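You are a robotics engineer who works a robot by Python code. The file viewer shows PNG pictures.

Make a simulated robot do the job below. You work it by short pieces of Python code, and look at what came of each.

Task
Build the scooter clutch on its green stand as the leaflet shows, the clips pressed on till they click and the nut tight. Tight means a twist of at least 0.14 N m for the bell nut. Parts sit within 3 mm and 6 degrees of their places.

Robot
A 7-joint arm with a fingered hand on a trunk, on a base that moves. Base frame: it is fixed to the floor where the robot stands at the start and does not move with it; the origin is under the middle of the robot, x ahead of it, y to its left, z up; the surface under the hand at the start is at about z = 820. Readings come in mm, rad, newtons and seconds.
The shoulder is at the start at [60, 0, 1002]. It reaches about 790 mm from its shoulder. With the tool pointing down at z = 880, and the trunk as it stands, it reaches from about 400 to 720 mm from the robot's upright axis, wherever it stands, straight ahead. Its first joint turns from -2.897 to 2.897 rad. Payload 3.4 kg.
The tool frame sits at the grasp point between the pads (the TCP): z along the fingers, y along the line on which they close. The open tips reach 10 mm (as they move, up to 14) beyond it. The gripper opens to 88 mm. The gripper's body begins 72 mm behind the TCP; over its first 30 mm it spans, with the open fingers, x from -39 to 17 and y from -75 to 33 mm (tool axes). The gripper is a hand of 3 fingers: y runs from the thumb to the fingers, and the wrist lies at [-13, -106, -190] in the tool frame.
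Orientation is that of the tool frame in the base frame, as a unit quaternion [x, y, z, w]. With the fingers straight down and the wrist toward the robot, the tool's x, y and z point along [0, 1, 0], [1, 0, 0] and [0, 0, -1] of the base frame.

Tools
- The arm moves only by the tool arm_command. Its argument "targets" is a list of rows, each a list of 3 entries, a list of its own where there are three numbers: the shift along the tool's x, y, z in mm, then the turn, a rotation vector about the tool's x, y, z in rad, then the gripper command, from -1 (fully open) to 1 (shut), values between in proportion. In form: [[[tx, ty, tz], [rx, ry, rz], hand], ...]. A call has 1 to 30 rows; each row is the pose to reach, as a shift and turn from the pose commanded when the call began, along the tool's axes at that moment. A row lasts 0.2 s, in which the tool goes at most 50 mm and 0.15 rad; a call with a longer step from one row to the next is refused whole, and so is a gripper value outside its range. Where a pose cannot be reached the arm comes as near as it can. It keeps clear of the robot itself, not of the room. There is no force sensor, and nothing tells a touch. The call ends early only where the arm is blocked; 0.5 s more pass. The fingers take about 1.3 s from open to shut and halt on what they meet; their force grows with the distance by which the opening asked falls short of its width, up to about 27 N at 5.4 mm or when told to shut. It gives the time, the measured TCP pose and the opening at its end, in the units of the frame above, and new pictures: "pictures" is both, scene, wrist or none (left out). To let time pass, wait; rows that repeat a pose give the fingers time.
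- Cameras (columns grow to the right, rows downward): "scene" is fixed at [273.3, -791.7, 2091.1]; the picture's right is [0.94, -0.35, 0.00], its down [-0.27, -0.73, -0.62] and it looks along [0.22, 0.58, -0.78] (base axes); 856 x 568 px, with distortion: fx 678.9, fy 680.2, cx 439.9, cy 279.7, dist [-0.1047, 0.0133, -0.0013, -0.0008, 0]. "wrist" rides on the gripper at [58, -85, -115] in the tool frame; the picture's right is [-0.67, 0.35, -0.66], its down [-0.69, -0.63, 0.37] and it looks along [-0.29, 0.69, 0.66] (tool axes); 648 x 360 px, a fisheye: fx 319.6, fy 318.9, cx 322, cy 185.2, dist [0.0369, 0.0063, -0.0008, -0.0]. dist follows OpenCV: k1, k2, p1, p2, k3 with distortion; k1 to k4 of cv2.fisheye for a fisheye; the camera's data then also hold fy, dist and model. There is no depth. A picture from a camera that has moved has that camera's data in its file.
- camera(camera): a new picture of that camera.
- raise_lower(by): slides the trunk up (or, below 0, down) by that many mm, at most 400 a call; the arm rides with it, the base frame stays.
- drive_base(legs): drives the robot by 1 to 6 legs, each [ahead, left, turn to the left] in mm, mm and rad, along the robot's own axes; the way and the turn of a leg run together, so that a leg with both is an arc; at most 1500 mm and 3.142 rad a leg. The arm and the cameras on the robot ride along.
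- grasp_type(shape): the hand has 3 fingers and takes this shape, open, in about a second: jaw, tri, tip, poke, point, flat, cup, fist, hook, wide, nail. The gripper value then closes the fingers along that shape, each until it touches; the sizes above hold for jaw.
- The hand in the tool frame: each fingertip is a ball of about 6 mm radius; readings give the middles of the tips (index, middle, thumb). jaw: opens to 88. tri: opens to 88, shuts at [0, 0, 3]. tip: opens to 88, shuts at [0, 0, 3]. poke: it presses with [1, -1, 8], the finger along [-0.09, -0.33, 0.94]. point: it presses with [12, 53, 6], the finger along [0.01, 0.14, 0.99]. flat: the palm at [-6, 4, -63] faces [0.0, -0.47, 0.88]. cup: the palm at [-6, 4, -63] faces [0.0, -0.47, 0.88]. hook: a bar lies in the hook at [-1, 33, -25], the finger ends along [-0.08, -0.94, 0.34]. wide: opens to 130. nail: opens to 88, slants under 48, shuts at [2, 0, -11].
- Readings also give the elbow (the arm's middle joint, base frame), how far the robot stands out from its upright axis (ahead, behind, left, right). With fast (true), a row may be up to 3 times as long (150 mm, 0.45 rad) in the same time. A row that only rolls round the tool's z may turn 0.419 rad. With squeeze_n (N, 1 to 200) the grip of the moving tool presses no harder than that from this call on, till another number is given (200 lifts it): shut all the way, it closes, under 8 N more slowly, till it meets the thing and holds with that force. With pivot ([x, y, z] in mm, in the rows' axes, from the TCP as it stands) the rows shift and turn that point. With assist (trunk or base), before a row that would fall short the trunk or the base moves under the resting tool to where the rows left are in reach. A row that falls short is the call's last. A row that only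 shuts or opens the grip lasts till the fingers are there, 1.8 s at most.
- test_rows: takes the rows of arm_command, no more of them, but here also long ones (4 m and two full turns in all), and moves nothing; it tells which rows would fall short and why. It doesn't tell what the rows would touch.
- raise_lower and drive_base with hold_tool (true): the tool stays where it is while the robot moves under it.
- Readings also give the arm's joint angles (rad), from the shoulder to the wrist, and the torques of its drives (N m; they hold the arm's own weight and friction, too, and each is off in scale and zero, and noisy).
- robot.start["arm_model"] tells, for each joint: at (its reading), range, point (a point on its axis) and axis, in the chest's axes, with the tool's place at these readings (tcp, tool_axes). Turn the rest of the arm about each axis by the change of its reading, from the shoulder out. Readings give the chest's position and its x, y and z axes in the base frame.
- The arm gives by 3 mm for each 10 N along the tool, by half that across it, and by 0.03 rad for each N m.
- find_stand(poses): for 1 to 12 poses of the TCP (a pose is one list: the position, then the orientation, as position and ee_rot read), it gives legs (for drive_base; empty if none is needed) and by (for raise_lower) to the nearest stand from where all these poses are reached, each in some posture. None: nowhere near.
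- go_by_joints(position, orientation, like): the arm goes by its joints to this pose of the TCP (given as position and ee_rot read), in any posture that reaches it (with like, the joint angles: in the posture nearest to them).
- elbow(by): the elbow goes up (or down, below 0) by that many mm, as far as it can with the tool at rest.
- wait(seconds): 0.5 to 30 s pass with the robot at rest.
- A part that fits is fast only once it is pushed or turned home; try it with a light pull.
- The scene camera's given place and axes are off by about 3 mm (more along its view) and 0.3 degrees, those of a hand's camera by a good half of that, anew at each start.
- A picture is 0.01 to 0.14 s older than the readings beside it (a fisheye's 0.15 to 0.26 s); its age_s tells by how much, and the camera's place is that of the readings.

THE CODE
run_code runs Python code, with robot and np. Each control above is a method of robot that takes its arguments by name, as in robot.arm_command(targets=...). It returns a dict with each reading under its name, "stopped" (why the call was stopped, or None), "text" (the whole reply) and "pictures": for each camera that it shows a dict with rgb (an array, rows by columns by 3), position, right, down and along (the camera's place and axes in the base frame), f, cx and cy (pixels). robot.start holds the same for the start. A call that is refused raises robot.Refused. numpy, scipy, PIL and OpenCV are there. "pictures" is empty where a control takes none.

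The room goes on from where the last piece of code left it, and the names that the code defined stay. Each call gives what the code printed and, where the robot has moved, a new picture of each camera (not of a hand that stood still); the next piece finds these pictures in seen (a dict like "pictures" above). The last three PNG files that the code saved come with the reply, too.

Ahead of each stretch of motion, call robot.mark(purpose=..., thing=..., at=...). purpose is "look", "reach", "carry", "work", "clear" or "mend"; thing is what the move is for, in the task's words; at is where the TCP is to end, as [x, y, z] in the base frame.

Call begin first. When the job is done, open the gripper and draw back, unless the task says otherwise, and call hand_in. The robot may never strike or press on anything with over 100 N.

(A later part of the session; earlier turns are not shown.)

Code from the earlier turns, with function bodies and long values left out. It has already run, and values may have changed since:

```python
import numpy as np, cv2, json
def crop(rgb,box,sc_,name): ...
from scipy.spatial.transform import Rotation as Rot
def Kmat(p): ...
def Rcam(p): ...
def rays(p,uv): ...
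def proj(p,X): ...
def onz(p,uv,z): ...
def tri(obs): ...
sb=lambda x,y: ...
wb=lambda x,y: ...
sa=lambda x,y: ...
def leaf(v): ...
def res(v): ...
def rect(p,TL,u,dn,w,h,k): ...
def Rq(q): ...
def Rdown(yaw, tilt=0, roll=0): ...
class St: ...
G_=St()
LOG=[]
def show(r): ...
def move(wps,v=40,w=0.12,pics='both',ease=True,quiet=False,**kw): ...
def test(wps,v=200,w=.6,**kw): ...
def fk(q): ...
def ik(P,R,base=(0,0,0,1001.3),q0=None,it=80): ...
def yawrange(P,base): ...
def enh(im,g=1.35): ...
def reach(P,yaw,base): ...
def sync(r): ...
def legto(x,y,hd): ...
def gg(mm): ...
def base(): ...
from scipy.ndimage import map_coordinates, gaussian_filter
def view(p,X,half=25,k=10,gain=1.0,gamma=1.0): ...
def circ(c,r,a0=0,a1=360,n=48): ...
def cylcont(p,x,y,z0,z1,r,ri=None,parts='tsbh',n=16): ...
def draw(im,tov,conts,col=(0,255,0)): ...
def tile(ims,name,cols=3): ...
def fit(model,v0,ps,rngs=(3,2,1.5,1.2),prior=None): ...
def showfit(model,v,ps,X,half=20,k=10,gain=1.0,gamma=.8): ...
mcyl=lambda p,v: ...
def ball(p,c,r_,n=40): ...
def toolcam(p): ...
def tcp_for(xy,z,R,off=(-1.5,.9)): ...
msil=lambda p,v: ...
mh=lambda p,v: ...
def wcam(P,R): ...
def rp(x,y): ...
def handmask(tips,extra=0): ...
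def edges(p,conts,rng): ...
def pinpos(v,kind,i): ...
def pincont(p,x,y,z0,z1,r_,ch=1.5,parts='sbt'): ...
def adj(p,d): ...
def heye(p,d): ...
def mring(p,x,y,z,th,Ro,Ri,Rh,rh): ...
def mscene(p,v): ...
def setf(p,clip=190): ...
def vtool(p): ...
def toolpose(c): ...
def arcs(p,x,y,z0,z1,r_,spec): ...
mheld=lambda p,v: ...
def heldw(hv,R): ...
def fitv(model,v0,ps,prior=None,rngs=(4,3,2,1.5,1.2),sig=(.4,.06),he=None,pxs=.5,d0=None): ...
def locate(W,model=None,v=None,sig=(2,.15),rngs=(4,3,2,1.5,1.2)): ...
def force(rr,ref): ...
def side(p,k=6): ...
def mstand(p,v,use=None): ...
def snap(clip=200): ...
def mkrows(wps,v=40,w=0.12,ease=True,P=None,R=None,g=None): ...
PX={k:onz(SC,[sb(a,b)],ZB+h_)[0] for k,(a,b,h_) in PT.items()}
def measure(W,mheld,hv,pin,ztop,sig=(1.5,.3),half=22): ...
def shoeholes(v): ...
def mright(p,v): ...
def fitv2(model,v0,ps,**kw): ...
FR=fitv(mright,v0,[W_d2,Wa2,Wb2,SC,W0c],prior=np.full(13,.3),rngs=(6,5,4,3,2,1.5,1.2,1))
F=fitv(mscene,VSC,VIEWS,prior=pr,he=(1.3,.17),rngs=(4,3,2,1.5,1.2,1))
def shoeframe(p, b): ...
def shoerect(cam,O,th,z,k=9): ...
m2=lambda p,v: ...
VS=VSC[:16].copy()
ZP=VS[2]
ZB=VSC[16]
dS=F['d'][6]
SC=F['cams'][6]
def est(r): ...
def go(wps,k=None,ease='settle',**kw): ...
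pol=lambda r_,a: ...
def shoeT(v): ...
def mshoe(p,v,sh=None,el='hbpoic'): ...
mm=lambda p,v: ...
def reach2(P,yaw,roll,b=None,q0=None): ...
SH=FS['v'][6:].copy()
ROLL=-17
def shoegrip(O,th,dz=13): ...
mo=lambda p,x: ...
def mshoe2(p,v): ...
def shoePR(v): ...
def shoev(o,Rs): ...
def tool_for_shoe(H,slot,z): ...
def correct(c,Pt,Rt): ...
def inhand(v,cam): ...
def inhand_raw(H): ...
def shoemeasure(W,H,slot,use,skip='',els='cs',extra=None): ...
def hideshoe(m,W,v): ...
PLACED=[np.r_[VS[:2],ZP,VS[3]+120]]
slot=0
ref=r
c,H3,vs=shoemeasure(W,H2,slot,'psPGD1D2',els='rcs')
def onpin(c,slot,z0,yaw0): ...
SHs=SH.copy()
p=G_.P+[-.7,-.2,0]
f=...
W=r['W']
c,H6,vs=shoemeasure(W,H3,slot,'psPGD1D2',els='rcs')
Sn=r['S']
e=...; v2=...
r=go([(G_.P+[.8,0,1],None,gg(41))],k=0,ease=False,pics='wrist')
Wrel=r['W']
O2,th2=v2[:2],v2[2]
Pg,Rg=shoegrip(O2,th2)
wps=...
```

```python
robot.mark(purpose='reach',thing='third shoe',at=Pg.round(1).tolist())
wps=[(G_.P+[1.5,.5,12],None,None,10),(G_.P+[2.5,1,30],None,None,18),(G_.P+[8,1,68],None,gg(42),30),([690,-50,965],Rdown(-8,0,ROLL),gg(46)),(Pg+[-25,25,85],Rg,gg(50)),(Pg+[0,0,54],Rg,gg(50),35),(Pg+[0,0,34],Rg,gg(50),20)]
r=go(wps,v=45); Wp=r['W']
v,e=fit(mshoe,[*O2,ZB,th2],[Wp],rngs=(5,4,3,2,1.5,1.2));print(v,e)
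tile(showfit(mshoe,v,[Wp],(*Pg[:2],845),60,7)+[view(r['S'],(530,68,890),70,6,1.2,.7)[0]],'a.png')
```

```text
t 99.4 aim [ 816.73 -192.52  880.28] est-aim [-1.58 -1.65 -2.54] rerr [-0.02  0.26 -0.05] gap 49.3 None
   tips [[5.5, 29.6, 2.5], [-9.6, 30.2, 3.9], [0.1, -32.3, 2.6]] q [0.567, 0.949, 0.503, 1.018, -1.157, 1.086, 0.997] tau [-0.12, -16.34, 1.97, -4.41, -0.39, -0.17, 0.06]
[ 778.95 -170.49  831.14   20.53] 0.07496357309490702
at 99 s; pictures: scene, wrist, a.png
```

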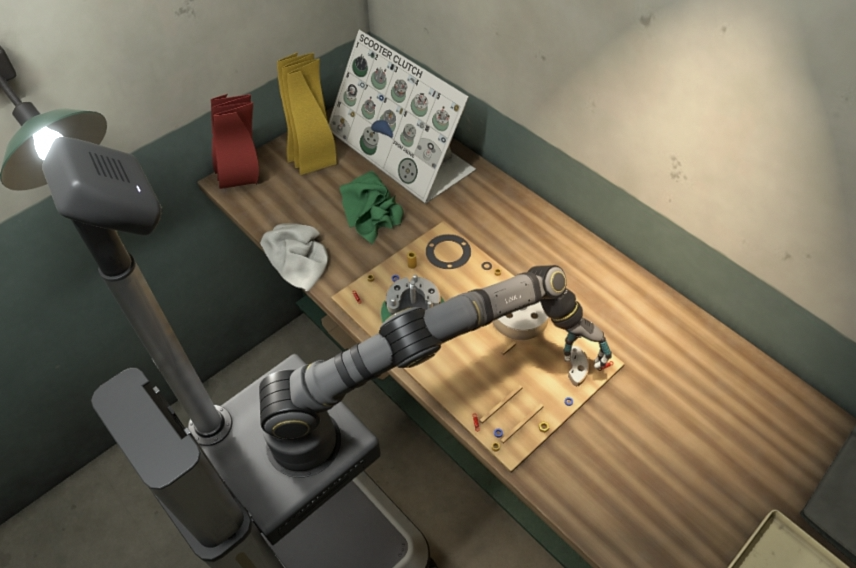

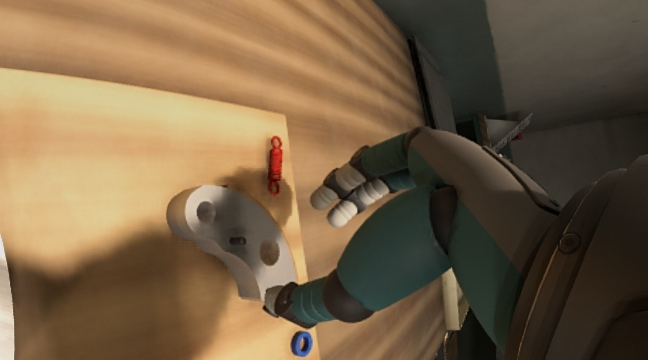

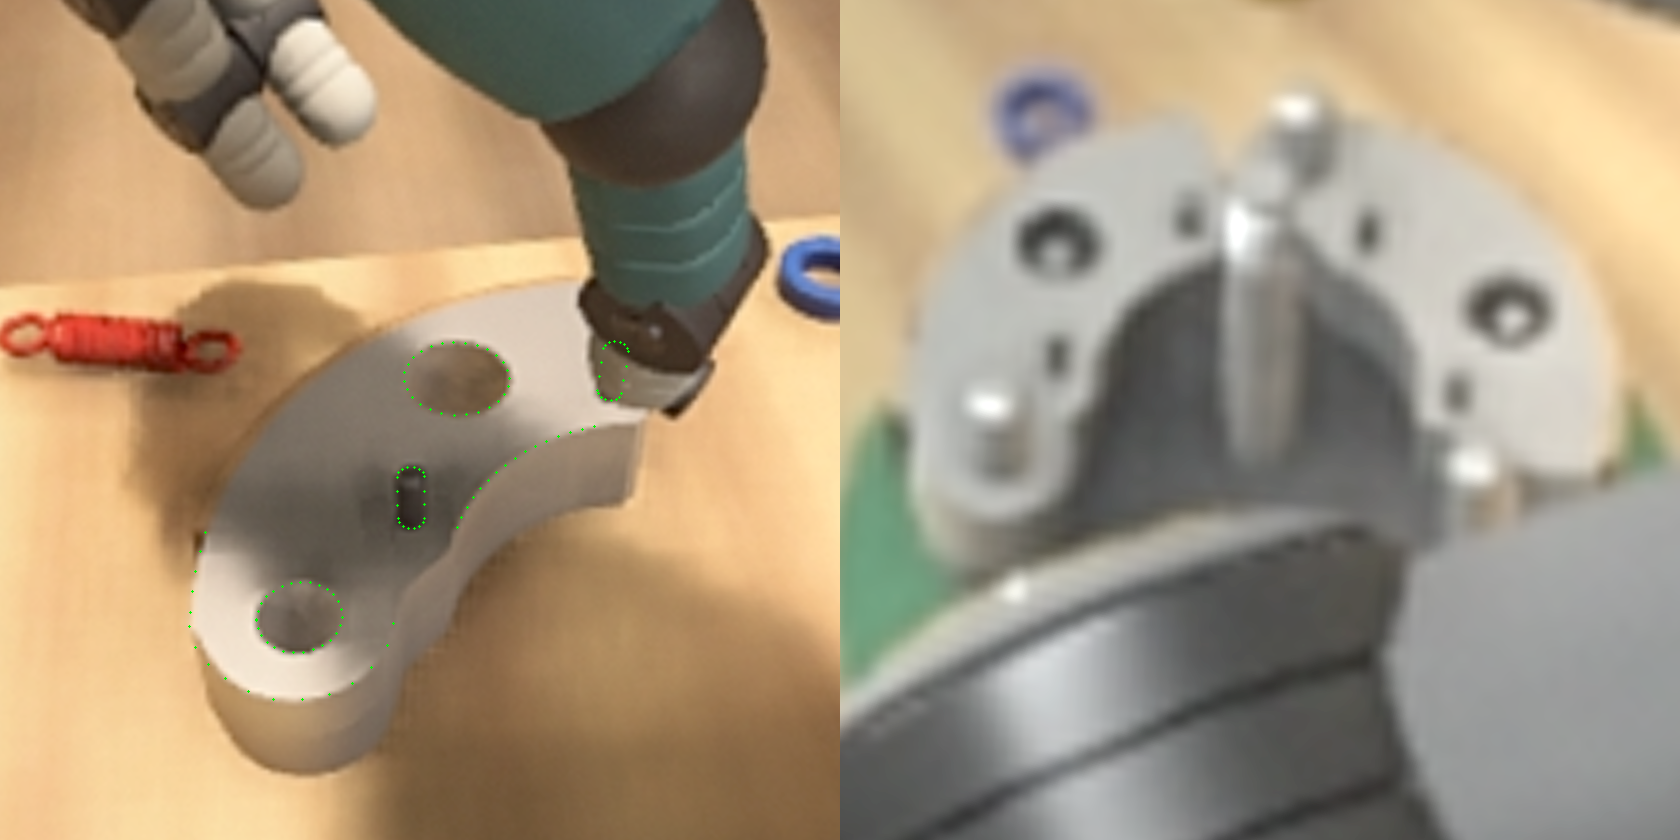

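```python
ROLL=-20; GA=-53
Pg,Rg=shoegrip(v[:2]*.5+O2*.5,v[3]); Pg[2]=845.2
slot=2; Pt=np.r_[VS[:2]+pol(44.75,VS[3]+240+GA),ZP+52]; Rt=Rdown(VS[3]-120+GA,0,ROLL+3)
wps=[(Pg,Rg,None),(Pg+[0,0,24],None,None),([780,-170,925],Rdown(-40,0,ROLL),None),([590,-50,965],Rdown(-90,0,ROLL),None),(np.r_[Pt[:2],965],Rt,None),(Pt,Rt,None),(Pt-[0,0,42],Rt,None)]
print(test(wps))
q=np.array(r['joint angles'])
for P_,R_,_ in wps: q,e=ik(P_,R_,base(),q); print(q,round(e,1))
```

```text
every row is in reach
fingertips at the last pose, as now bent (base frame): [[511.0, -2.0, 889.0], [497.0, 2.0, 893.0], [526.0, 58.0, 891.0]]
[ 0.5   1.04  0.46  0.96 -1.2   1.12  1.06] 0.1
Traceback (most recent call last):
  File "code75", line 8, in <module>
    for P_,R_,_ in wps: q,e=ik(P_,R_,base(),q); print(q,round(e,1))
                            ~~^^^^^^^^^^^^^^^^
  File "code6", line 12, in ik
    Rb=Rot.from_euler('z',base[2]).as_matrix(); p=Rb.T@(np.array(P)-[base[0],base[1],base[3]]); r_=Rb.T@R
                                                                                                   ~~~~^~
ValueError: matmul: Input operand 1 does not have enough dimensions (has 0, gufunc core with signature (n?,k),(k,m?)->(n?,m?) requires 1)
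at 99 s; pictures: scene, wrist
```

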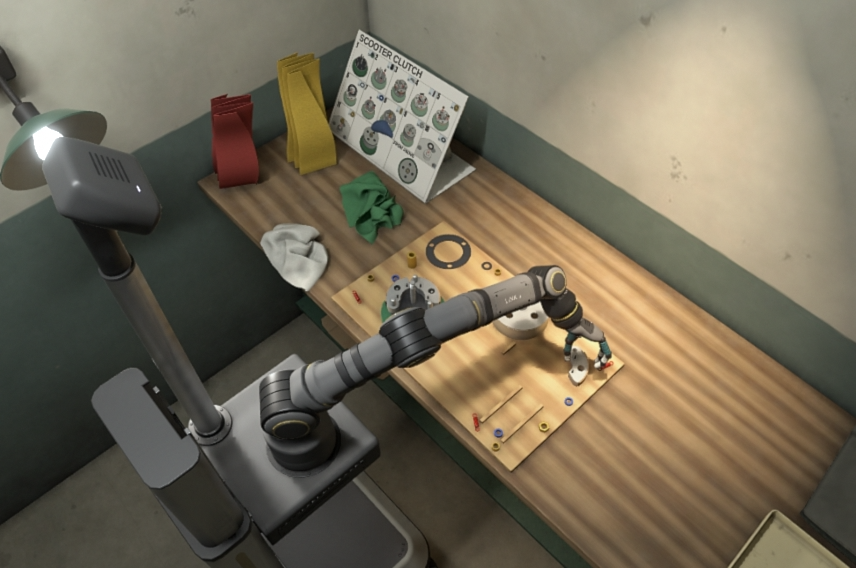

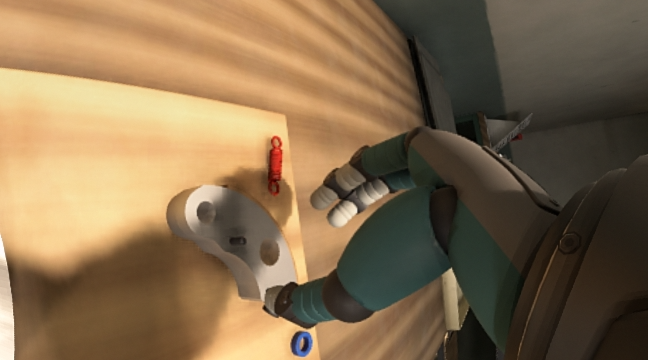

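```python
r=go([(Pg,Rg,gg(43))],v=16,pics=None,ease=True)
r=go([(None,None,1)],squeeze_n=26,pics='wrist'); Wb=r['W']
v4,e=fit(mshoe2,v,[Wb],rngs=(5,4,3,2,1.5,1.2));print(v4,e)
tile(showfit(mshoe2,v4,[Wb],(*Pg[:2],845),60,6),'b.png')
H=inhand(v4,Wb); Rd=Rot.from_rotvec(np.radians([0,-3.2,-1.3])).as_matrix(); piv=np.array([0,0,3.]); H=(Rd@(H[0]-piv)+piv,Rd@H[1])
Pt,Rt=tool_for_shoe(H,slot,ZP+VS[6]+5); print(Pt)
wps=[(G_.P+[0,0,24],None,None,16),([780,-170,925],Rdown(-40,0,ROLL),None,35),([590,-50,962],Rdown(-90,0,ROLL),None),(np.r_[Pt[:2],962]+[5,-10,0],Rt,None),(Pt+[0,0,18],Rt,None,25),(Pt,Rt,None,14)]
if abs(v4[2]-ZB)<4 and 20<r['finger_gap']<30:
    robot.mark(purpose='carry',thing='third shoe',at=(Pt-[0,0,40]).round(1).tolist())
    r=go(wps,v=42,w=.13); ref=r; W=r['W']; print(r['elbow'])
    c,H2,vs=shoemeasure(W,H,slot,'psPGD1',els='rcs')
```

```text
t 100.6 aim [ 816.2  -194.37  845.2 ] est-aim [0.4  0.87 0.9 ] rerr [ 0.34 -0.25 -0.02] gap 42.5 None
   tips [[4.9, 26.9, 3.1], [-10.0, 27.1, 4.5], [-0.6, -29.0, 2.2]] q [0.506, 1.038, 0.447, 0.96, -1.189, 1.108, 1.056] tau [-0.38, -16.03, 1.72, -4.43, -0.4, -0.13, 0.06]
t 102.0 aim [ 816.36 -194.02  845.56] est-aim [0.4  0.99 0.09] rerr [ 0.2  -0.15 -0.01] gap 24.8 None
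   tips [[5.6, 18.9, 3.4], [-9.5, 18.9, 2.8], [0.0, -20.8, 2.2]] q [0.508, 1.038, 0.447, 0.962, -1.189, 1.107, 1.058] tau [-0.52, -16.21, 2.09, -5.06, -0.39, -0.05, -0.06]
[ 779.69 -169.15  834.31   20.27] 0.042531699663430164
[514.89  26.35 934.49]
t 105.7 aim [514.89  26.35 934.49] est-aim [-1.01  0.26  0.22] rerr [-0.15  0.28 -0.1 ] gap 23.5 None
   tips [[4.1, 19.8, 2.9], [-9.5, 18.9, 2.8], [0.0, -20.8, 2.2]] q [0.148, 0.567, 0.513, 1.463, -0.333, 1.895, 2.623] tau [-0.77, -12.56, 1.97, -4.99, -0.06, 0.45, 0.07]
[377.0, -98.5, 1205.3]
locate d [ 0.91 -0.19 -0.2  -0.07 -0.03 -0.2 ] med [0.36] TCP [514.65  26.7  934.52]
shoe [530.46  69.61 922.78 -55.71   0.73   1.78] yaw err -0.13 piv-pin [-0.3   0.89] big-damper [-0.33  0.96] piv z over plate 38.8 in-hand change [-0.34 -0.62  0.2 ] [ 0.24 -1.81 -0.27]
at 106 s; pictures: scene, wrist, b.png, a.png
```

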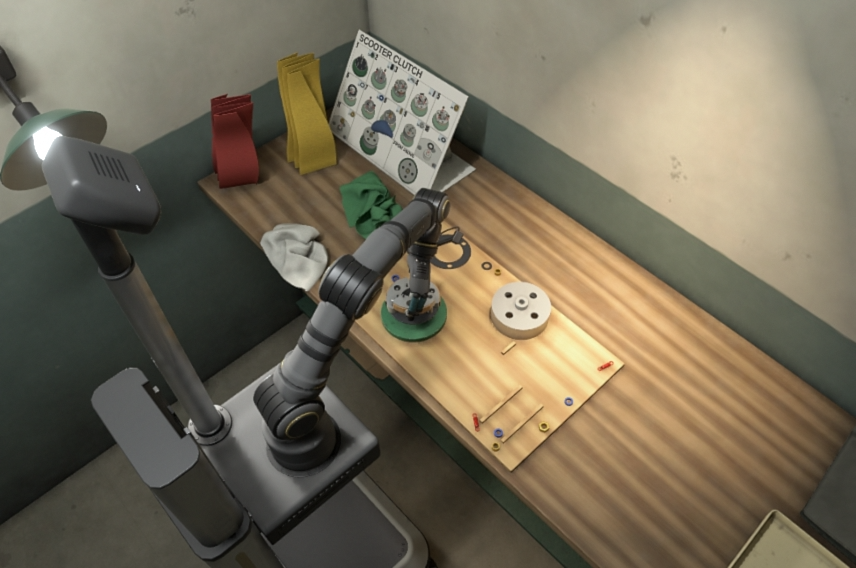

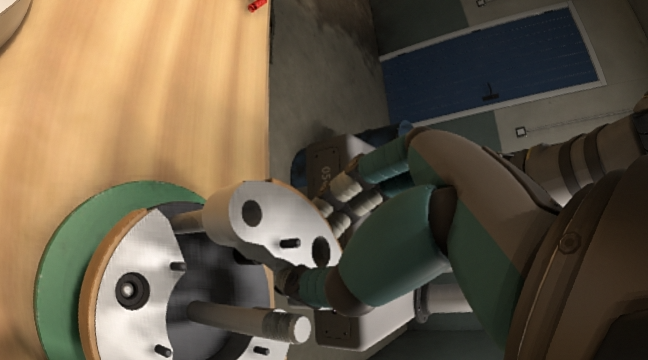

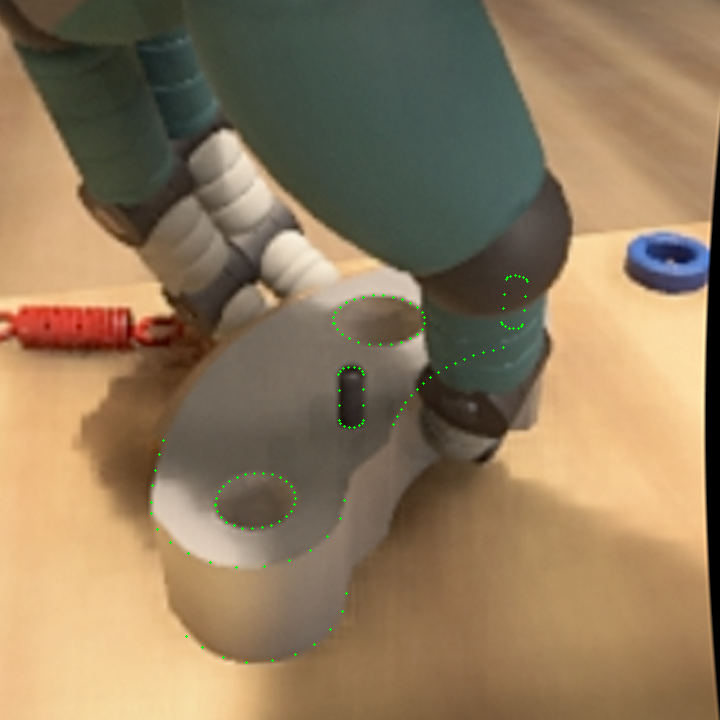

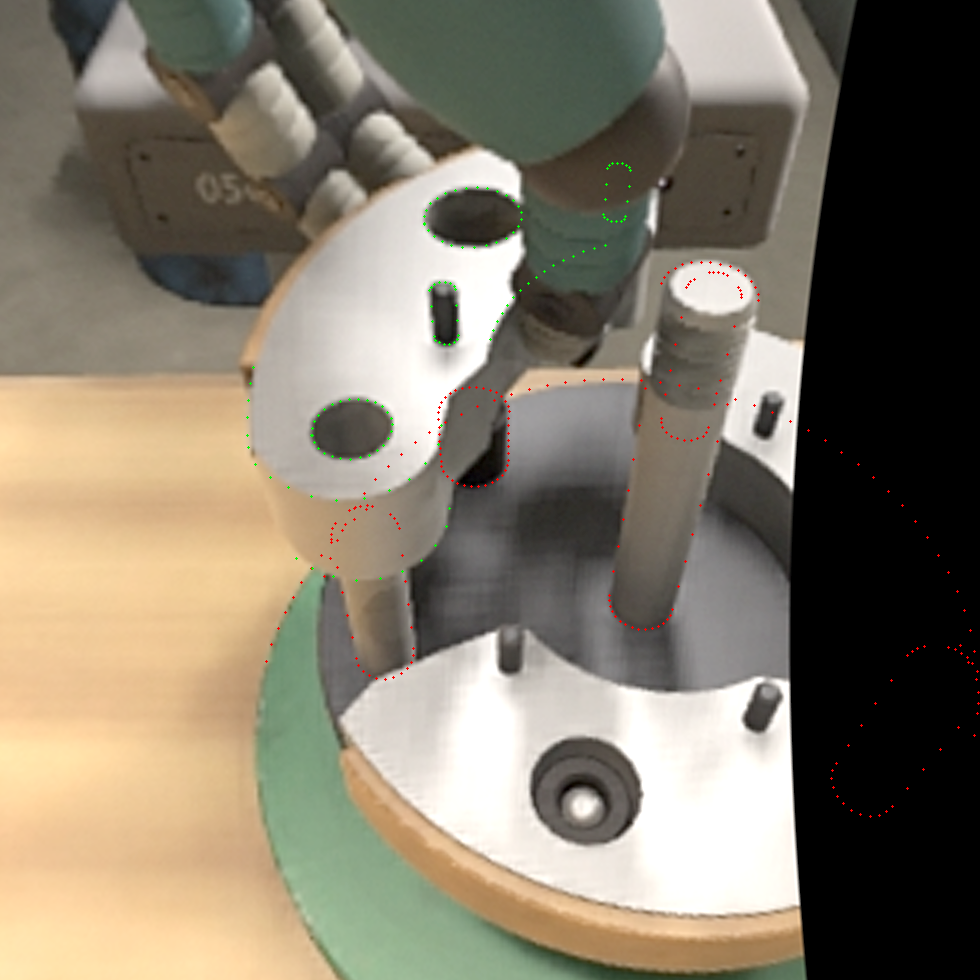

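```python
Pt,Rt=tool_for_shoe(H2,slot,ZP+VS[6]+3.5)
P_,R_=correct(c,Pt,Rt); print(P_-G_.P)
r=go([(P_,R_,None,3)],w=.03,k=0); ref=r; W=r['W']
c,H3,vs=shoemeasure(W,H2,slot,'psPGD1',els='rcs')
```

```text
[-0.07 -0.83 -1.2 ]
t 106.5 aim [514.11  25.7  933.44] est-aim [ 0.74  1.37 -0.84] rerr [-0.11 -0.12  0.03] gap 23.5 None
   tips [[4.1, 19.8, 2.9], [-9.5, 18.9, 2.8], [-0.4, -21.7, 1.4]] q [0.14, 0.552, 0.51, 1.484, -0.346, 1.874, 2.648] tau [-0.64, -13.45, 1.99, -4.51, -0.06, 0.46, 0.08]
locate d [ 0.1  -1.24 -0.35  0.08 -0.1  -0.12] med [0.35] TCP [515.01  26.2  931.98]
shoe [530.82  69.22 920.33 -55.57   0.16  -0.21] yaw err 0.02 piv-pin [0.47 0.48] big-damper [0.42 0.44] piv z over plate 37.8 in-hand change [-0.07 -0.11 -0.15] [ 0.1  -0.08  0.01]
at 107 s; pictures: scene, wrist, a.png
```

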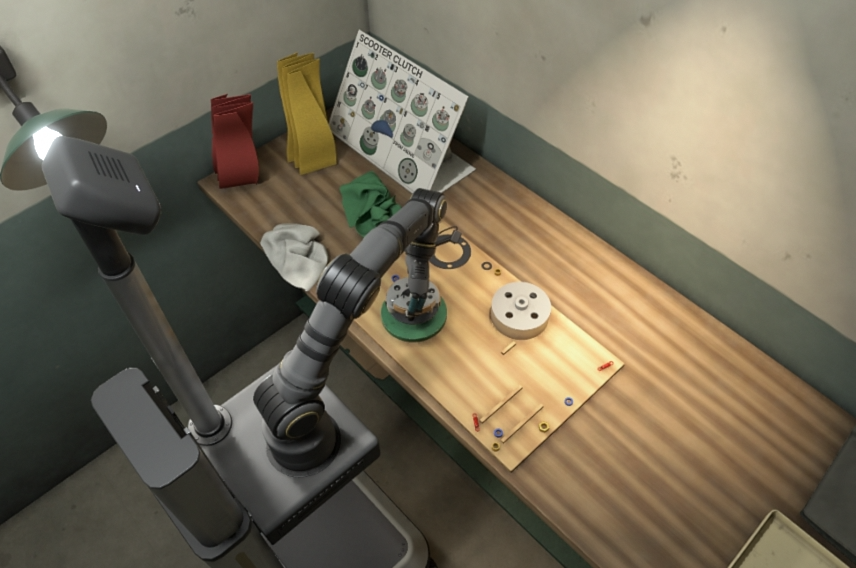

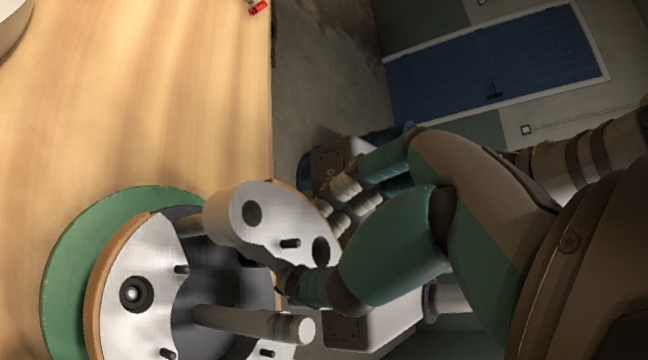

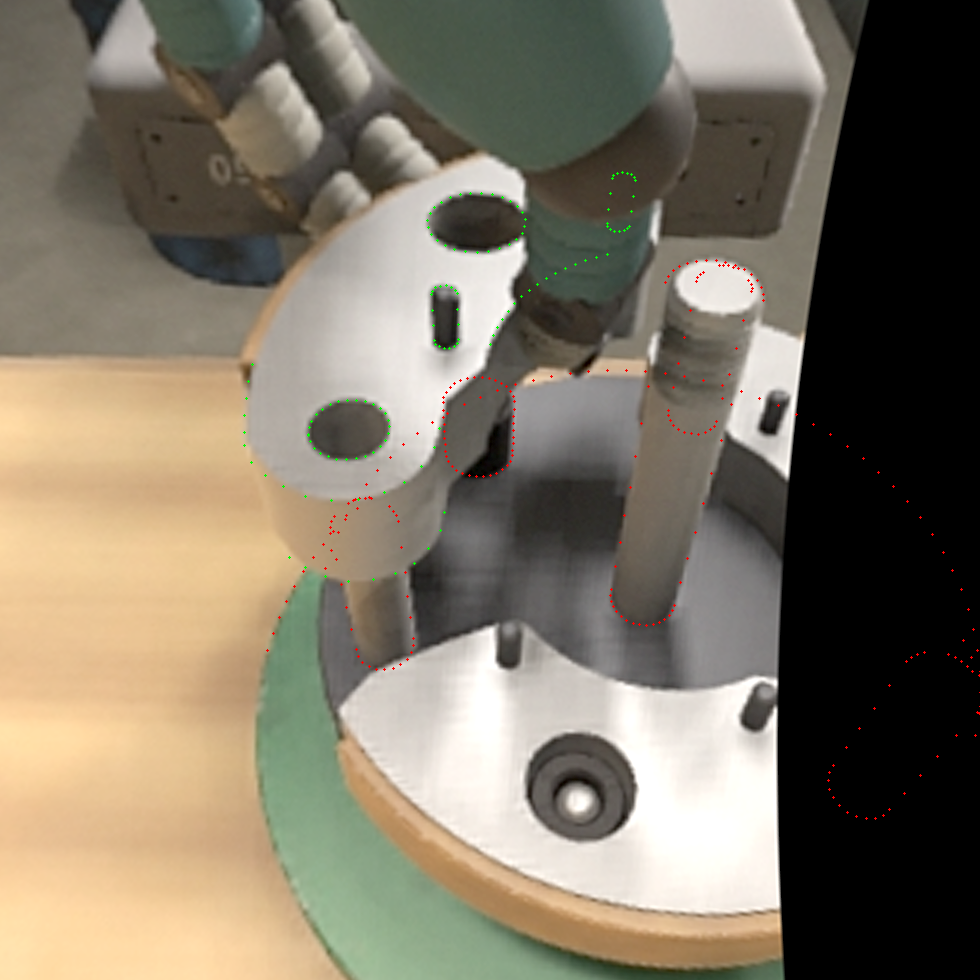

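```python
p=G_.P+[-.4,-.4,0]
robot.mark(purpose='work',thing='third shoe',at=(p-[0,0,38]).round(1).tolist())
r=go([(p+[0,0,-1],None,None,1.5),(p+[0,0,-8],None,None,2.4)],k=0,ease=False); f=force(r,ref); print(f)
if np.linalg.norm(f)<4.5:
    r=go([(p+[0,0,-19],None,None,4.5)],k=0); f=force(r,ref); print(f)
W=r['W']; c,H5,vs=shoemeasure(W,H3,slot,'psPGD1',els='rcs')
```

```text
t 107.7 aim [513.71  25.3  925.44] est-aim [ 0.64  1.32 -0.39] rerr [-0.11 -0.12  0.03] gap 23.7 None
   tips [[4.1, 19.8, 2.9], [-9.5, 18.9, 2.8], [-0.2, -21.0, 2.5]] q [0.168, 0.569, 0.548, 1.499, -0.363, 1.857, 2.669] tau [0.07, -13.2, 1.82, -4.08, -0.08, 0.61, 0.0]
[0.8  1.12 0.79]
t 109.2 aim [513.71  25.3  914.44] est-aim [ 1.84  0.37 -0.42] rerr [-0.2  -0.1   0.16] gap 23.7 None
   tips [[4.1, 19.8, 2.9], [-9.5, 18.9, 2.8], [-0.2, -21.0, 2.5]] q [0.166, 0.583, 0.539, 1.518, -0.368, 1.824, 2.672] tau [-0.24, -13.35, 1.96, -3.96, -0.01, 0.67, 0.1]
[1.03 1.05 0.48]
locate d [-0.06  0.11 -0.89  0.06 -0.09  0.11] med [0.35] TCP [515.73  25.67 912.91]
shoe [530.9   68.95 901.33 -54.86   0.15   0.65] yaw err 0.72 piv-pin [0.88 0.52] big-damper [ 0.87 -0.08] piv z over plate 18.2 in-hand change [-0.54 -0.01  0.21] [-0.29 -0.75 -0.38]
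at 109 s; pictures: scene, wrist, a.png
```

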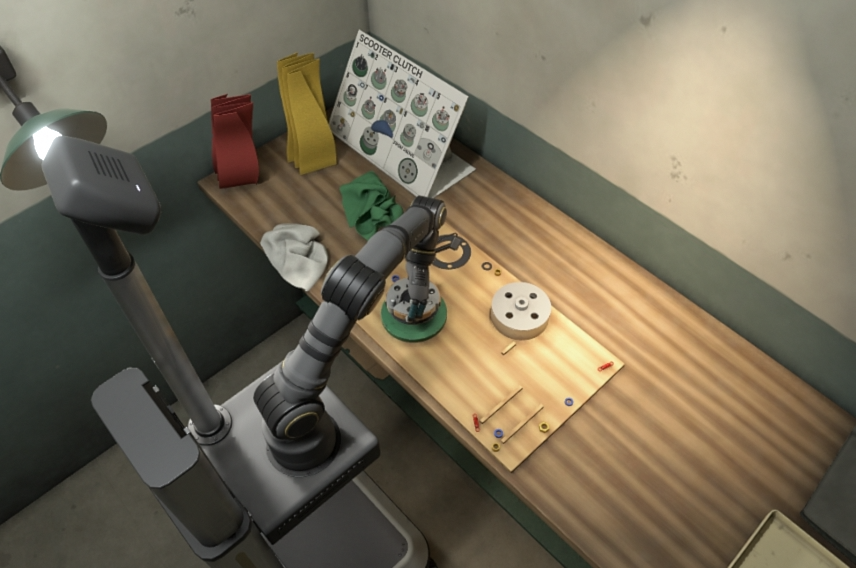

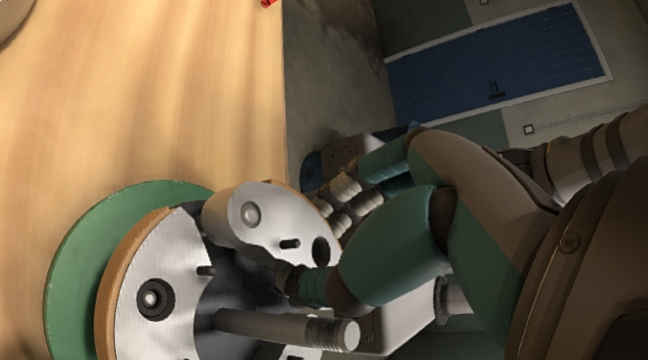

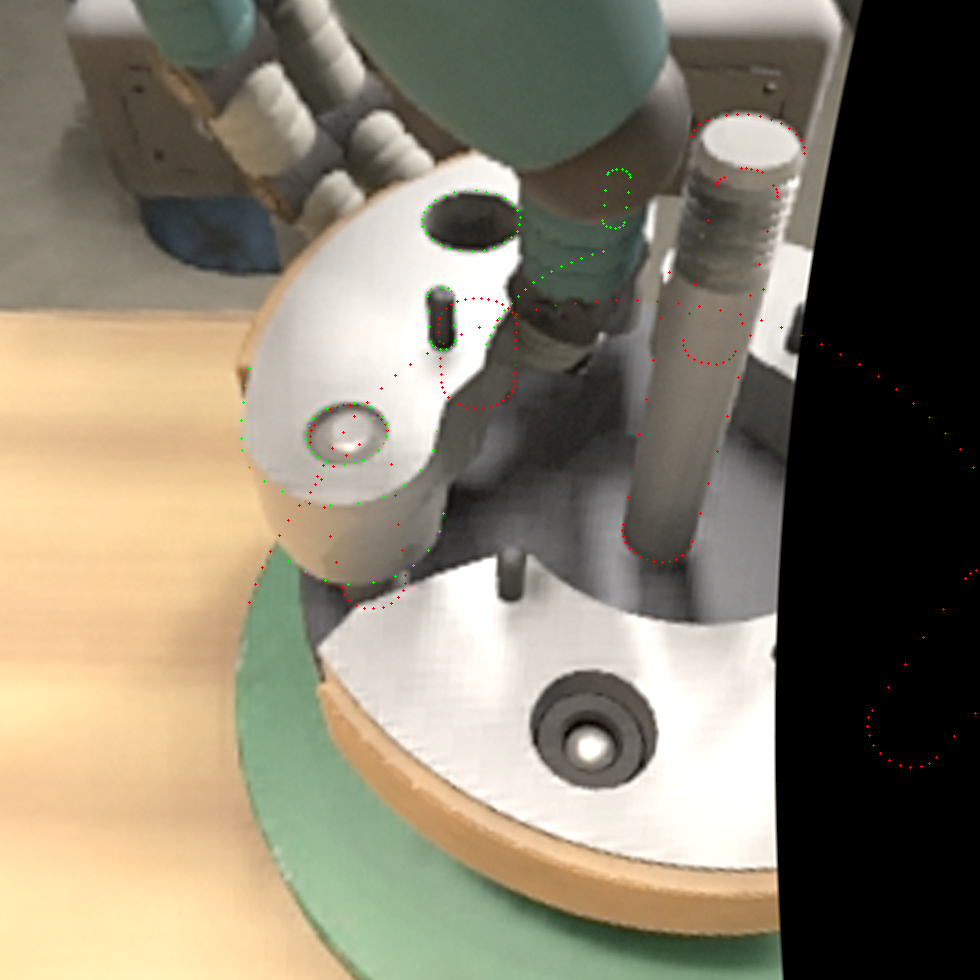

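```python
p=G_.P+[-.2,.5,0]
r=go([(p+[0,0,-2],None,None,2),(p+[0,0,-8],None,None,2.4)],k=0,ease=False); f=force(r,ref); print(f)
if f[2]<5:
    r=go([(p+[0,0,-19.3],None,None,3.7)],k=0); f=force(r,ref); print(f)
W=r['W']; c,H6,vs=shoemeasure(W,H5,slot,'psPGD1',els='rcs')
```

```text
t 110.4 aim [513.51  25.8  906.44] est-aim [ 1.2   1.18 -0.54] rerr [-0.09 -0.01  0.04] gap 23.7 None
   tips [[4.1, 19.8, 2.9], [-9.5, 18.9, 2.8], [-0.2, -21.0, 2.5]] q [0.159, 0.597, 0.534, 1.524, -0.37, 1.808, 2.679] tau [-0.57, -12.53, 2.06, -4.31, -0.04, 0.5, 0.06]
[0.57 0.43 0.93]
t 111.8 aim [513.51  25.8  895.14] est-aim [ 1.34 -0.03  0.26] rerr [-0.11 -0.12  0.03] gap 23.7 None
   tips [[4.1, 19.8, 2.9], [-9.5, 18.9, 2.8], [-0.2, -21.0, 2.5]] q [0.155, 0.611, 0.527, 1.534, -0.375, 1.78, 2.684] tau [0.01, -12.88, 2.16, -3.84, 0.0, 0.46, 0.04]
[0.86 0.72 1.7 ]
locate d [ 0.57  0.44 -0.97  0.11 -0.05  0.07] med [0.35] TCP [515.57  26.27 894.24]
shoe [531.86  69.42 883.14 -55.08  -0.48  -0.82] yaw err 0.51 piv-pin [1.92 0.81] big-damper [1.89 0.38] piv z over plate 1.0 in-hand change [ 1.17 -0.21 -0.61] [-0.2   1.61  0.23]
at 112 s; pictures: scene, wrist, a.png
```

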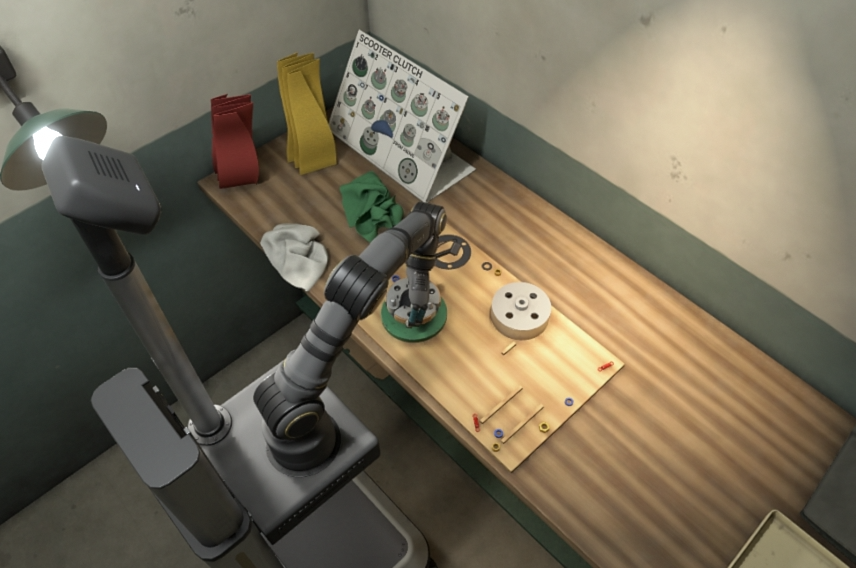

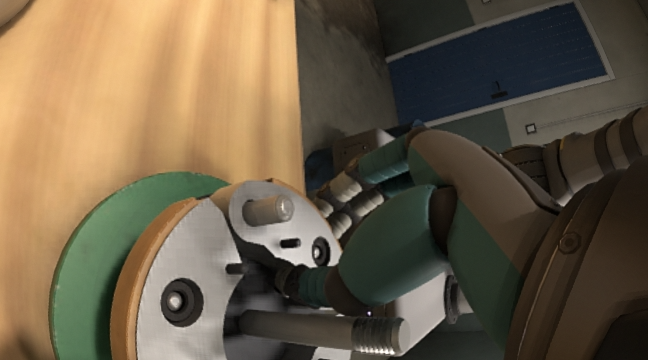

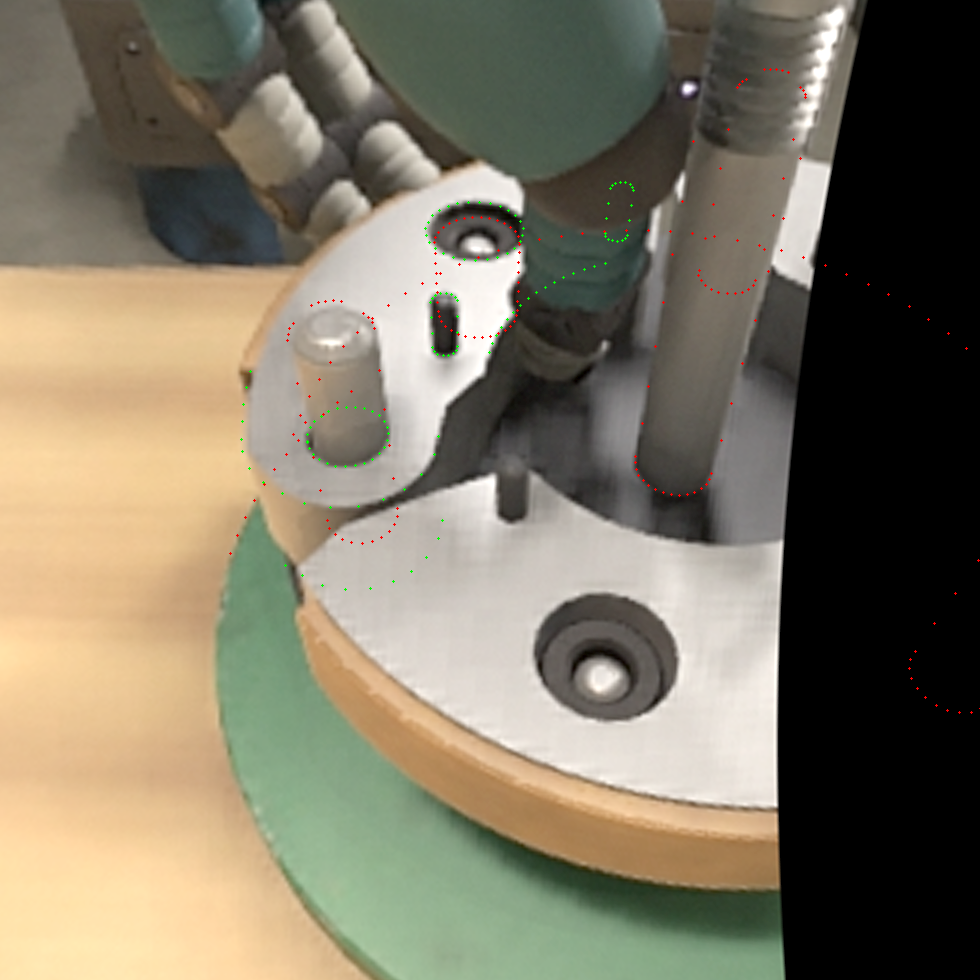

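```python
robot.mark(purpose='clear',thing='third shoe',at=(G_.P+[0,0,70]).round(1).tolist())
r=go([(G_.P+[0,0,-.8],None,gg(41))],k=0,ease=False,pics='wrist'); Wrel=r['W']
PLACED.append(np.r_[VS[:2],ZP,VS[3]+240])
cs={k:c_ for k,c_ in zip('W13 W12 W11 W5b W4 W0 S1 W2 Wb W6 W8 W9'.split(),F['cams'])}
Wsh=[x['W'] for x in LOG if 'W' in x and 76<x['clock']<76.7][0]
ims=[view(cs['W9'],(423,161,836),26,12)[0],view(Wb,(874,-205,836),26,12)[0],view(Wp,(874,-205,836),26,12)[0],view(cs['W13'],(423,161,836),26,12)[0],view(Wsh,(423,161,836),26,12)[0],view(FR['cams'][0],(561,-229,836),26,12)[0]]
tile(ims,'a.png')
```

```text
t 113.2 aim [513.51  25.8  894.34] est-aim [ 1.09 -0.43  0.26] rerr [-0.11 -0.12  0.03] gap 39.8 None
   tips [[5.0, 26.2, 2.7], [-9.3, 27.0, 3.1], [0.4, -25.8, 2.0]] q [0.155, 0.613, 0.525, 1.539, -0.374, 1.777, 2.686] tau [-0.9, -12.24, 2.98, -4.47, 0.14, -0.03, -0.04]
at 113 s; pictures: scene, wrist, a.png
```

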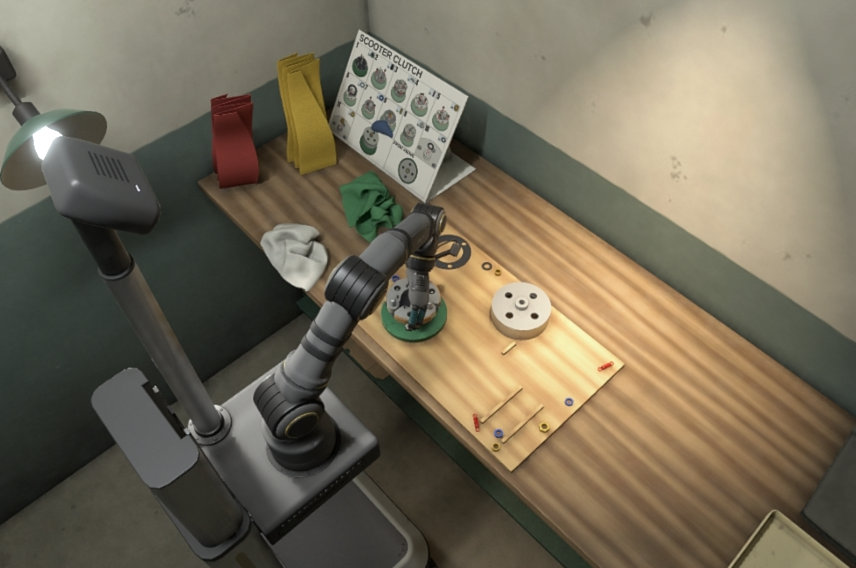

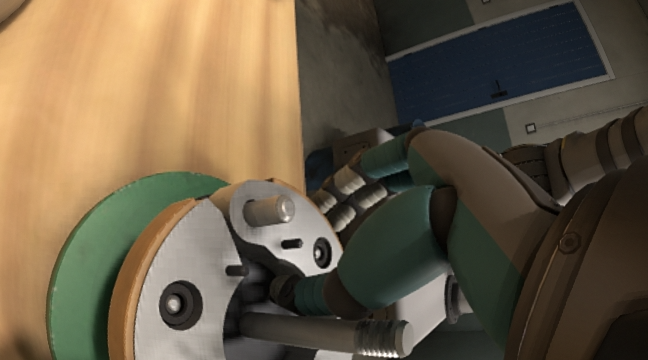

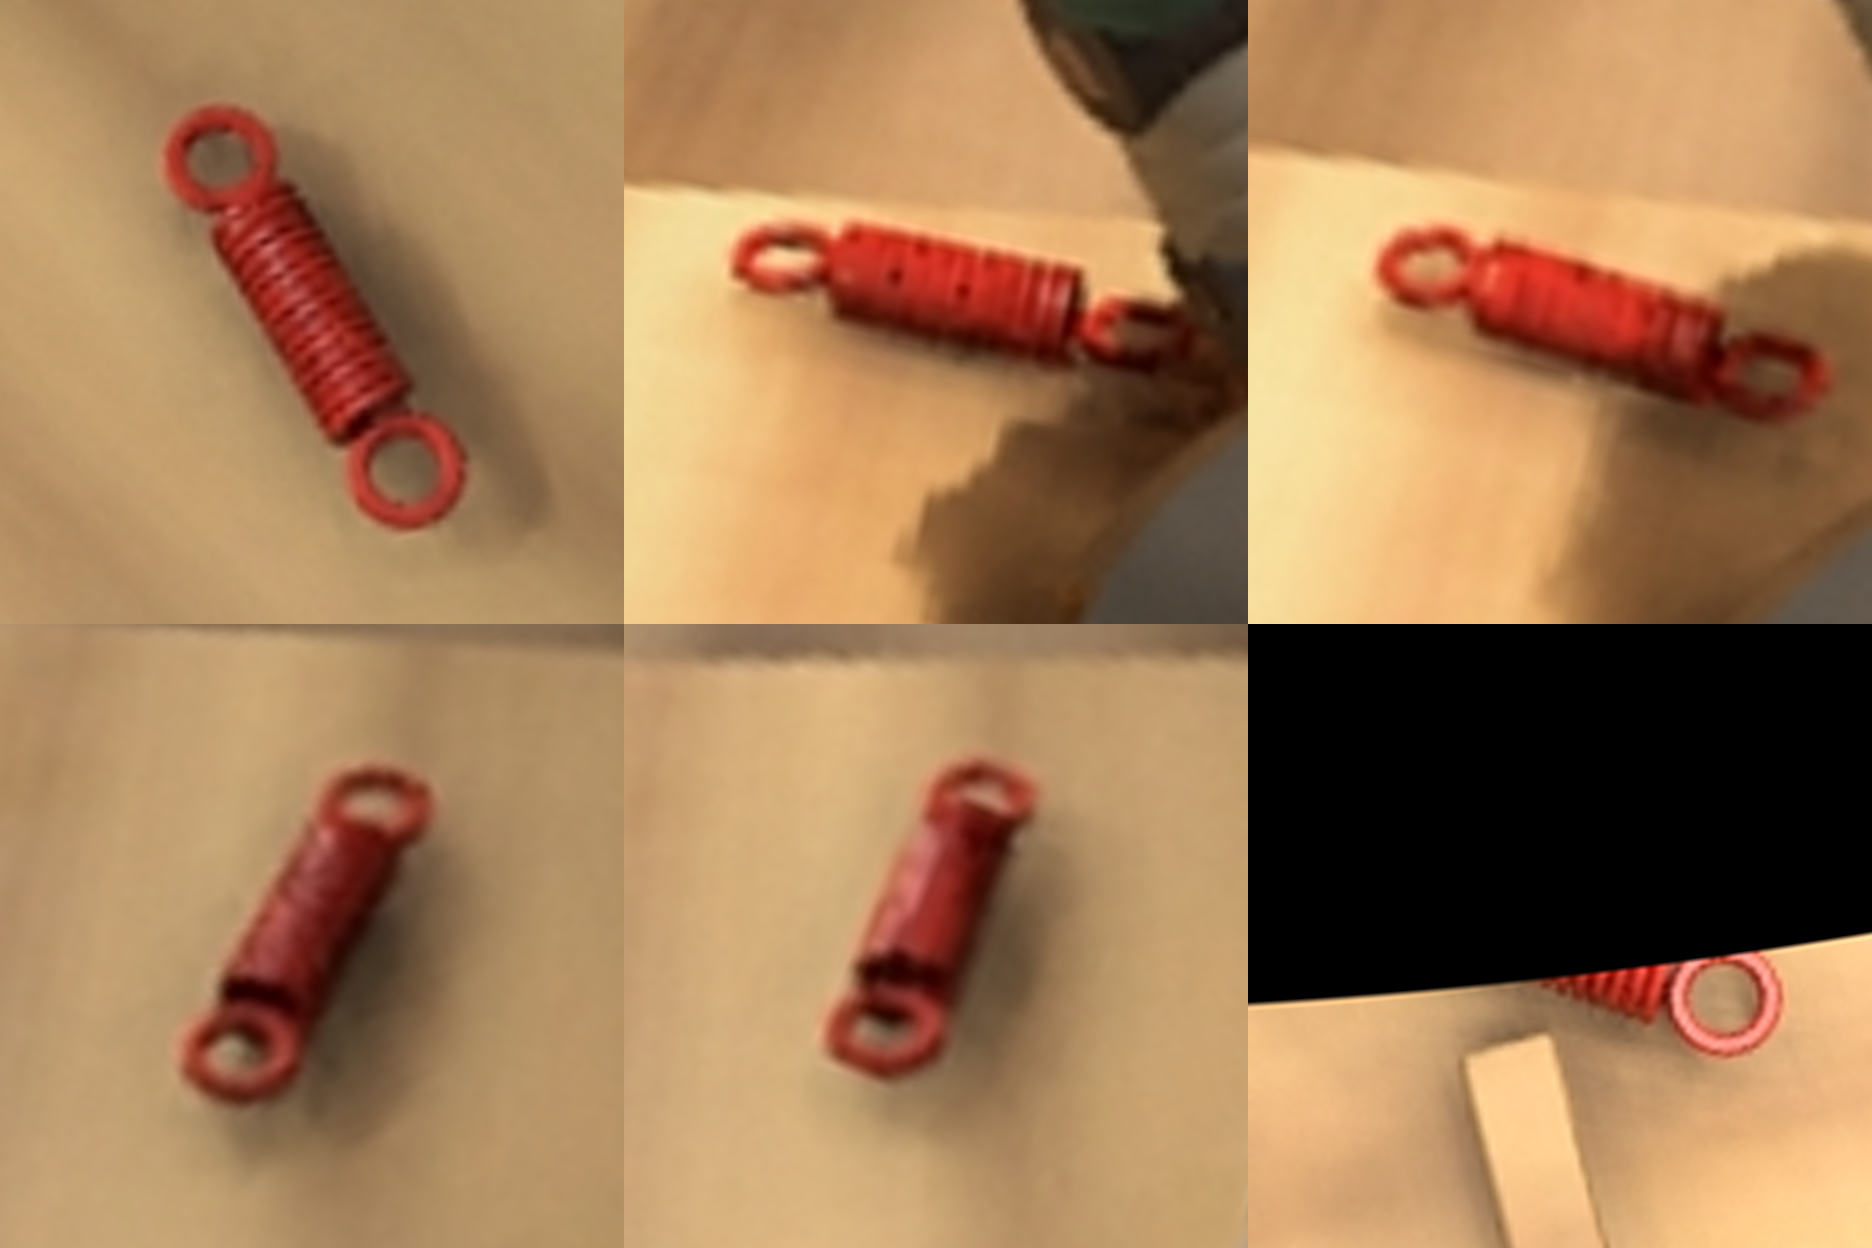

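```python
SP=np.array([15.75,4.7,3.0,3.9,10.4,.65])  # half eye spacing, eye Ro, Ri, coil r, coil half length, eye half thickness
def sprT(v):  # x,y,z centre, yaw of axis, (pitch, roll)
    R=Rot.from_euler('ZYX',[v[3],v[4] if len(v)>4 else 0,v[5] if len(v)>5 else 0],degrees=True).as_matrix()
    return (lambda X:np.array(X,float)@R.T+np.array(v[:3])),R
def mspr(p,v,sp=None):
    sp=SP if sp is None else sp; T,R=sprT(v); pc=R.T@(p['position']-np.array(v[:3])); c=[]
    for sg in (1,-1):
        e=np.array([sg*sp[0],0,0]); az=np.degrees(np.arctan2(pc[1]-e[1],pc[0]-e[0])); a0=0 if sg>0 else 180
        o=circ(e,sp[1],a0-130,a0+130,22); a=np.radians(np.linspace(a0-130,a0+130,22)-az); o[:,2]=-sp[5]*np.tanh(3*np.cos(a)); c.append(T(o))
        o=circ(e,sp[2],a0-125,a0+125,16); a=np.radians(np.linspace(a0-125,a0+125,16)-az); o[:,2]=sp[5]*np.tanh(3*np.cos(a)); c.append(T(o))
    n=np.array([0,-pc[2],pc[1]]); n/=np.linalg.norm(n)
    for sg in (1,-1): c.append(T(np.c_[np.linspace(-sp[4]+1,sp[4]-1,10),np.zeros((10,2))]+sg*sp[3]*n))
    return c
def redf(p):
    q=dict(p); f=p['rgb'].astype(float); red=(f[...,0]+15)/(f[...,1]+f[...,0]+30)
    q['_f']=gaussian_filter(np.repeat(((np.clip(red,.56,.76)-.56)*500)[...,None],3,2),(.4,.4,0)); return q
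vs=[dict(redf(cs[k]),sig=(.3,.05)) for k in('W9','W8','W5b','W4','W13')]
FP=fitv(lambda p,v:mspr(p,v[:6],v[6:]),np.r_[422,161,ZB+3.9,95,0,0,SP],vs,prior=np.r_[np.full(6,.2),1,1,1,1,100,5],rngs=(4,3,2,1.5,1.2,1))
for k in('v','sd','med'):print(k,FP[k])
tile(sum([showfit(lambda p,v:mspr(p,v[:6],v[6:]),FP['v'],[c_],(422,161,836),26,12) for c_ in (FP['cams'][0],FP['cams'][4])],[]),'a.png')
Sn=adj(robot.camera(camera='scene')['pictures']['scene'],dS)
for nm,x0 in (('s2',[560,-229,ZB+3.9,78]),('s3',[872,-205,ZB+3.9,3]),('s1',[422,161,ZB+3.9,95])):
    print(nm,fit(mspr,x0,[redf(SC)],rngs=(2,1.5,1.2),prior=[0,0,50,0])[0],fit(mspr,x0,[redf(Sn)],rngs=(2,1.5,1.2),prior=[0,0,50,0])[0])
```

```text
v [422.78 160.82 837.    96.65  -0.36  -0.7   15.57   4.74   2.74   3.99  10.4    0.27]
sd [0.17 0.27 0.63 0.1  0.4  1.61 0.08 0.04 0.04 0.04 0.01 0.09]
med [0.14 0.1  0.12 0.11 0.15]
s2 [ 560.18 -229.98  837.18   77.31] [ 560.24 -231.06  837.18   77.27]
s3 [ 871.36 -206.43  837.18    8.04] [ 869.41 -207.95  837.18    7.08]
s1 [422.24 166.   837.18  96.26] [422.   161.   837.18  95.  ]
at 113 s; pictures: a.png
```

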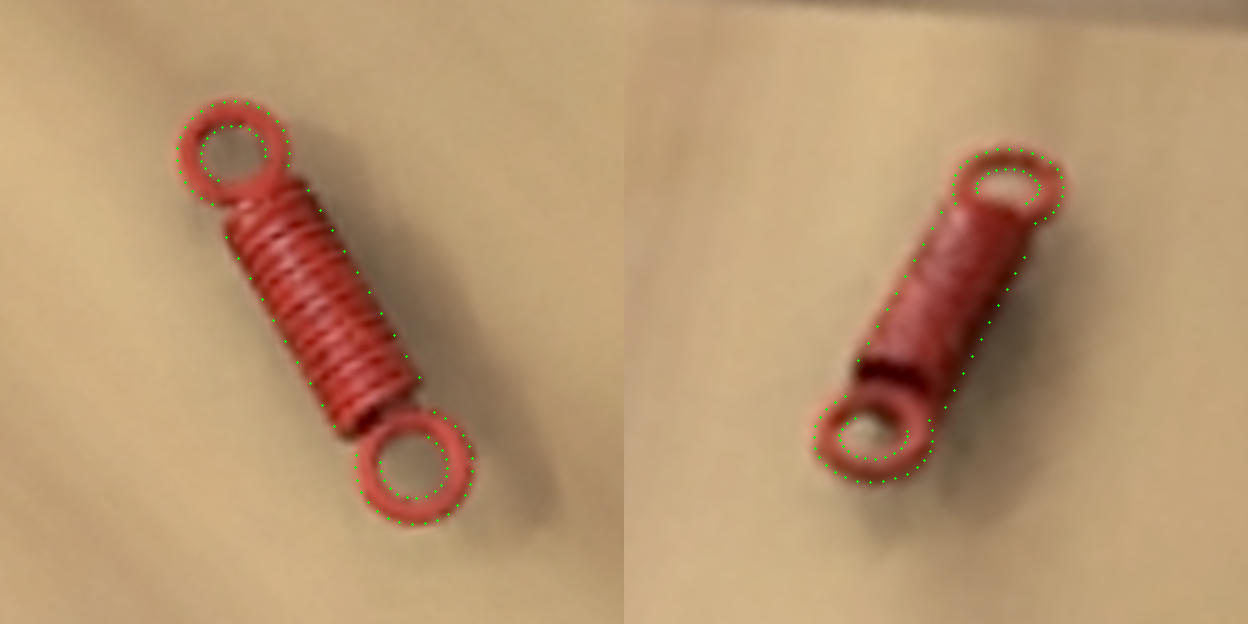

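```python
SP=FP['v'][6:].copy()
S2=np.array([560.2,-230.3]); Rg=Rdown(77.3-180); OFFS=(-1.2,0)
Pg=tcp_for(S2,ZB+9.3,Rg,OFFS)
robot.mark(purpose='reach',thing='first spring',at=Pg.round(1).tolist())
wps=[(G_.P+[-.3,-1,12],None,None,10),(G_.P+[-.5,-2,30],None,None,18),(G_.P+[-2,-10,64],None,gg(43),30),([545,-130,940],Rdown(-104,0,-6),gg(50)),(Pg+[-2,10,55],Rg,gg(53),35),(Pg+[0,0,24],Rg,gg(53),20)]
t=test(wps); print(t)
if t.startswith('every'):
    r=go(wps,v=45); Wp=r['W']; print(r['elbow'])
    v,e=fit(mspr,[*S2,ZB+3.8,77.3],[redf(Wp)],rngs=(5,4,3,2,1.5,1.2));print(v,e)
    v,e=fit(mspr,np.r_[v[:2],ZB+3.8,v[3]],[redf(Wp)],rngs=(3,2,1.5,1.2),prior=[0,0,50,0]);print(v,e)
    tile(showfit(mspr,v,[Wp],(*S2,838),35,12)+[view(r['S'],(530,68,890),70,6,1.2,.7)[0]],'a.png')
```

```text
every row is in reach
fingertips at the last pose, as now bent (base frame): [[562.0, -258.0, 863.0], [548.0, -255.0, 863.0], [568.0, -205.0, 865.0]]
t 116.4 aim [ 561.37 -230.56  866.58] est-aim [1.59 0.38 0.84] rerr [ 0.22 -0.14 -0.04] gap 51.6 None
   tips [[4.6, 32.2, 3.0], [-9.3, 32.2, 3.9], [-0.5, -33.1, 2.9]] q [0.611, 0.288, 0.316, 2.04, -0.752, 1.194, 2.318] tau [-0.26, -9.6, 0.04, -3.66, -0.33, 0.08, 0.05]
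[324.9, -163.9, 1243.7]
[ 559.35 -231.37  836.11   77.94] 0.09655264567820226
[ 559.87 -230.83  837.08   77.99] 0.10113423536964603
at 116 s; pictures: scene, wrist, a.png
```

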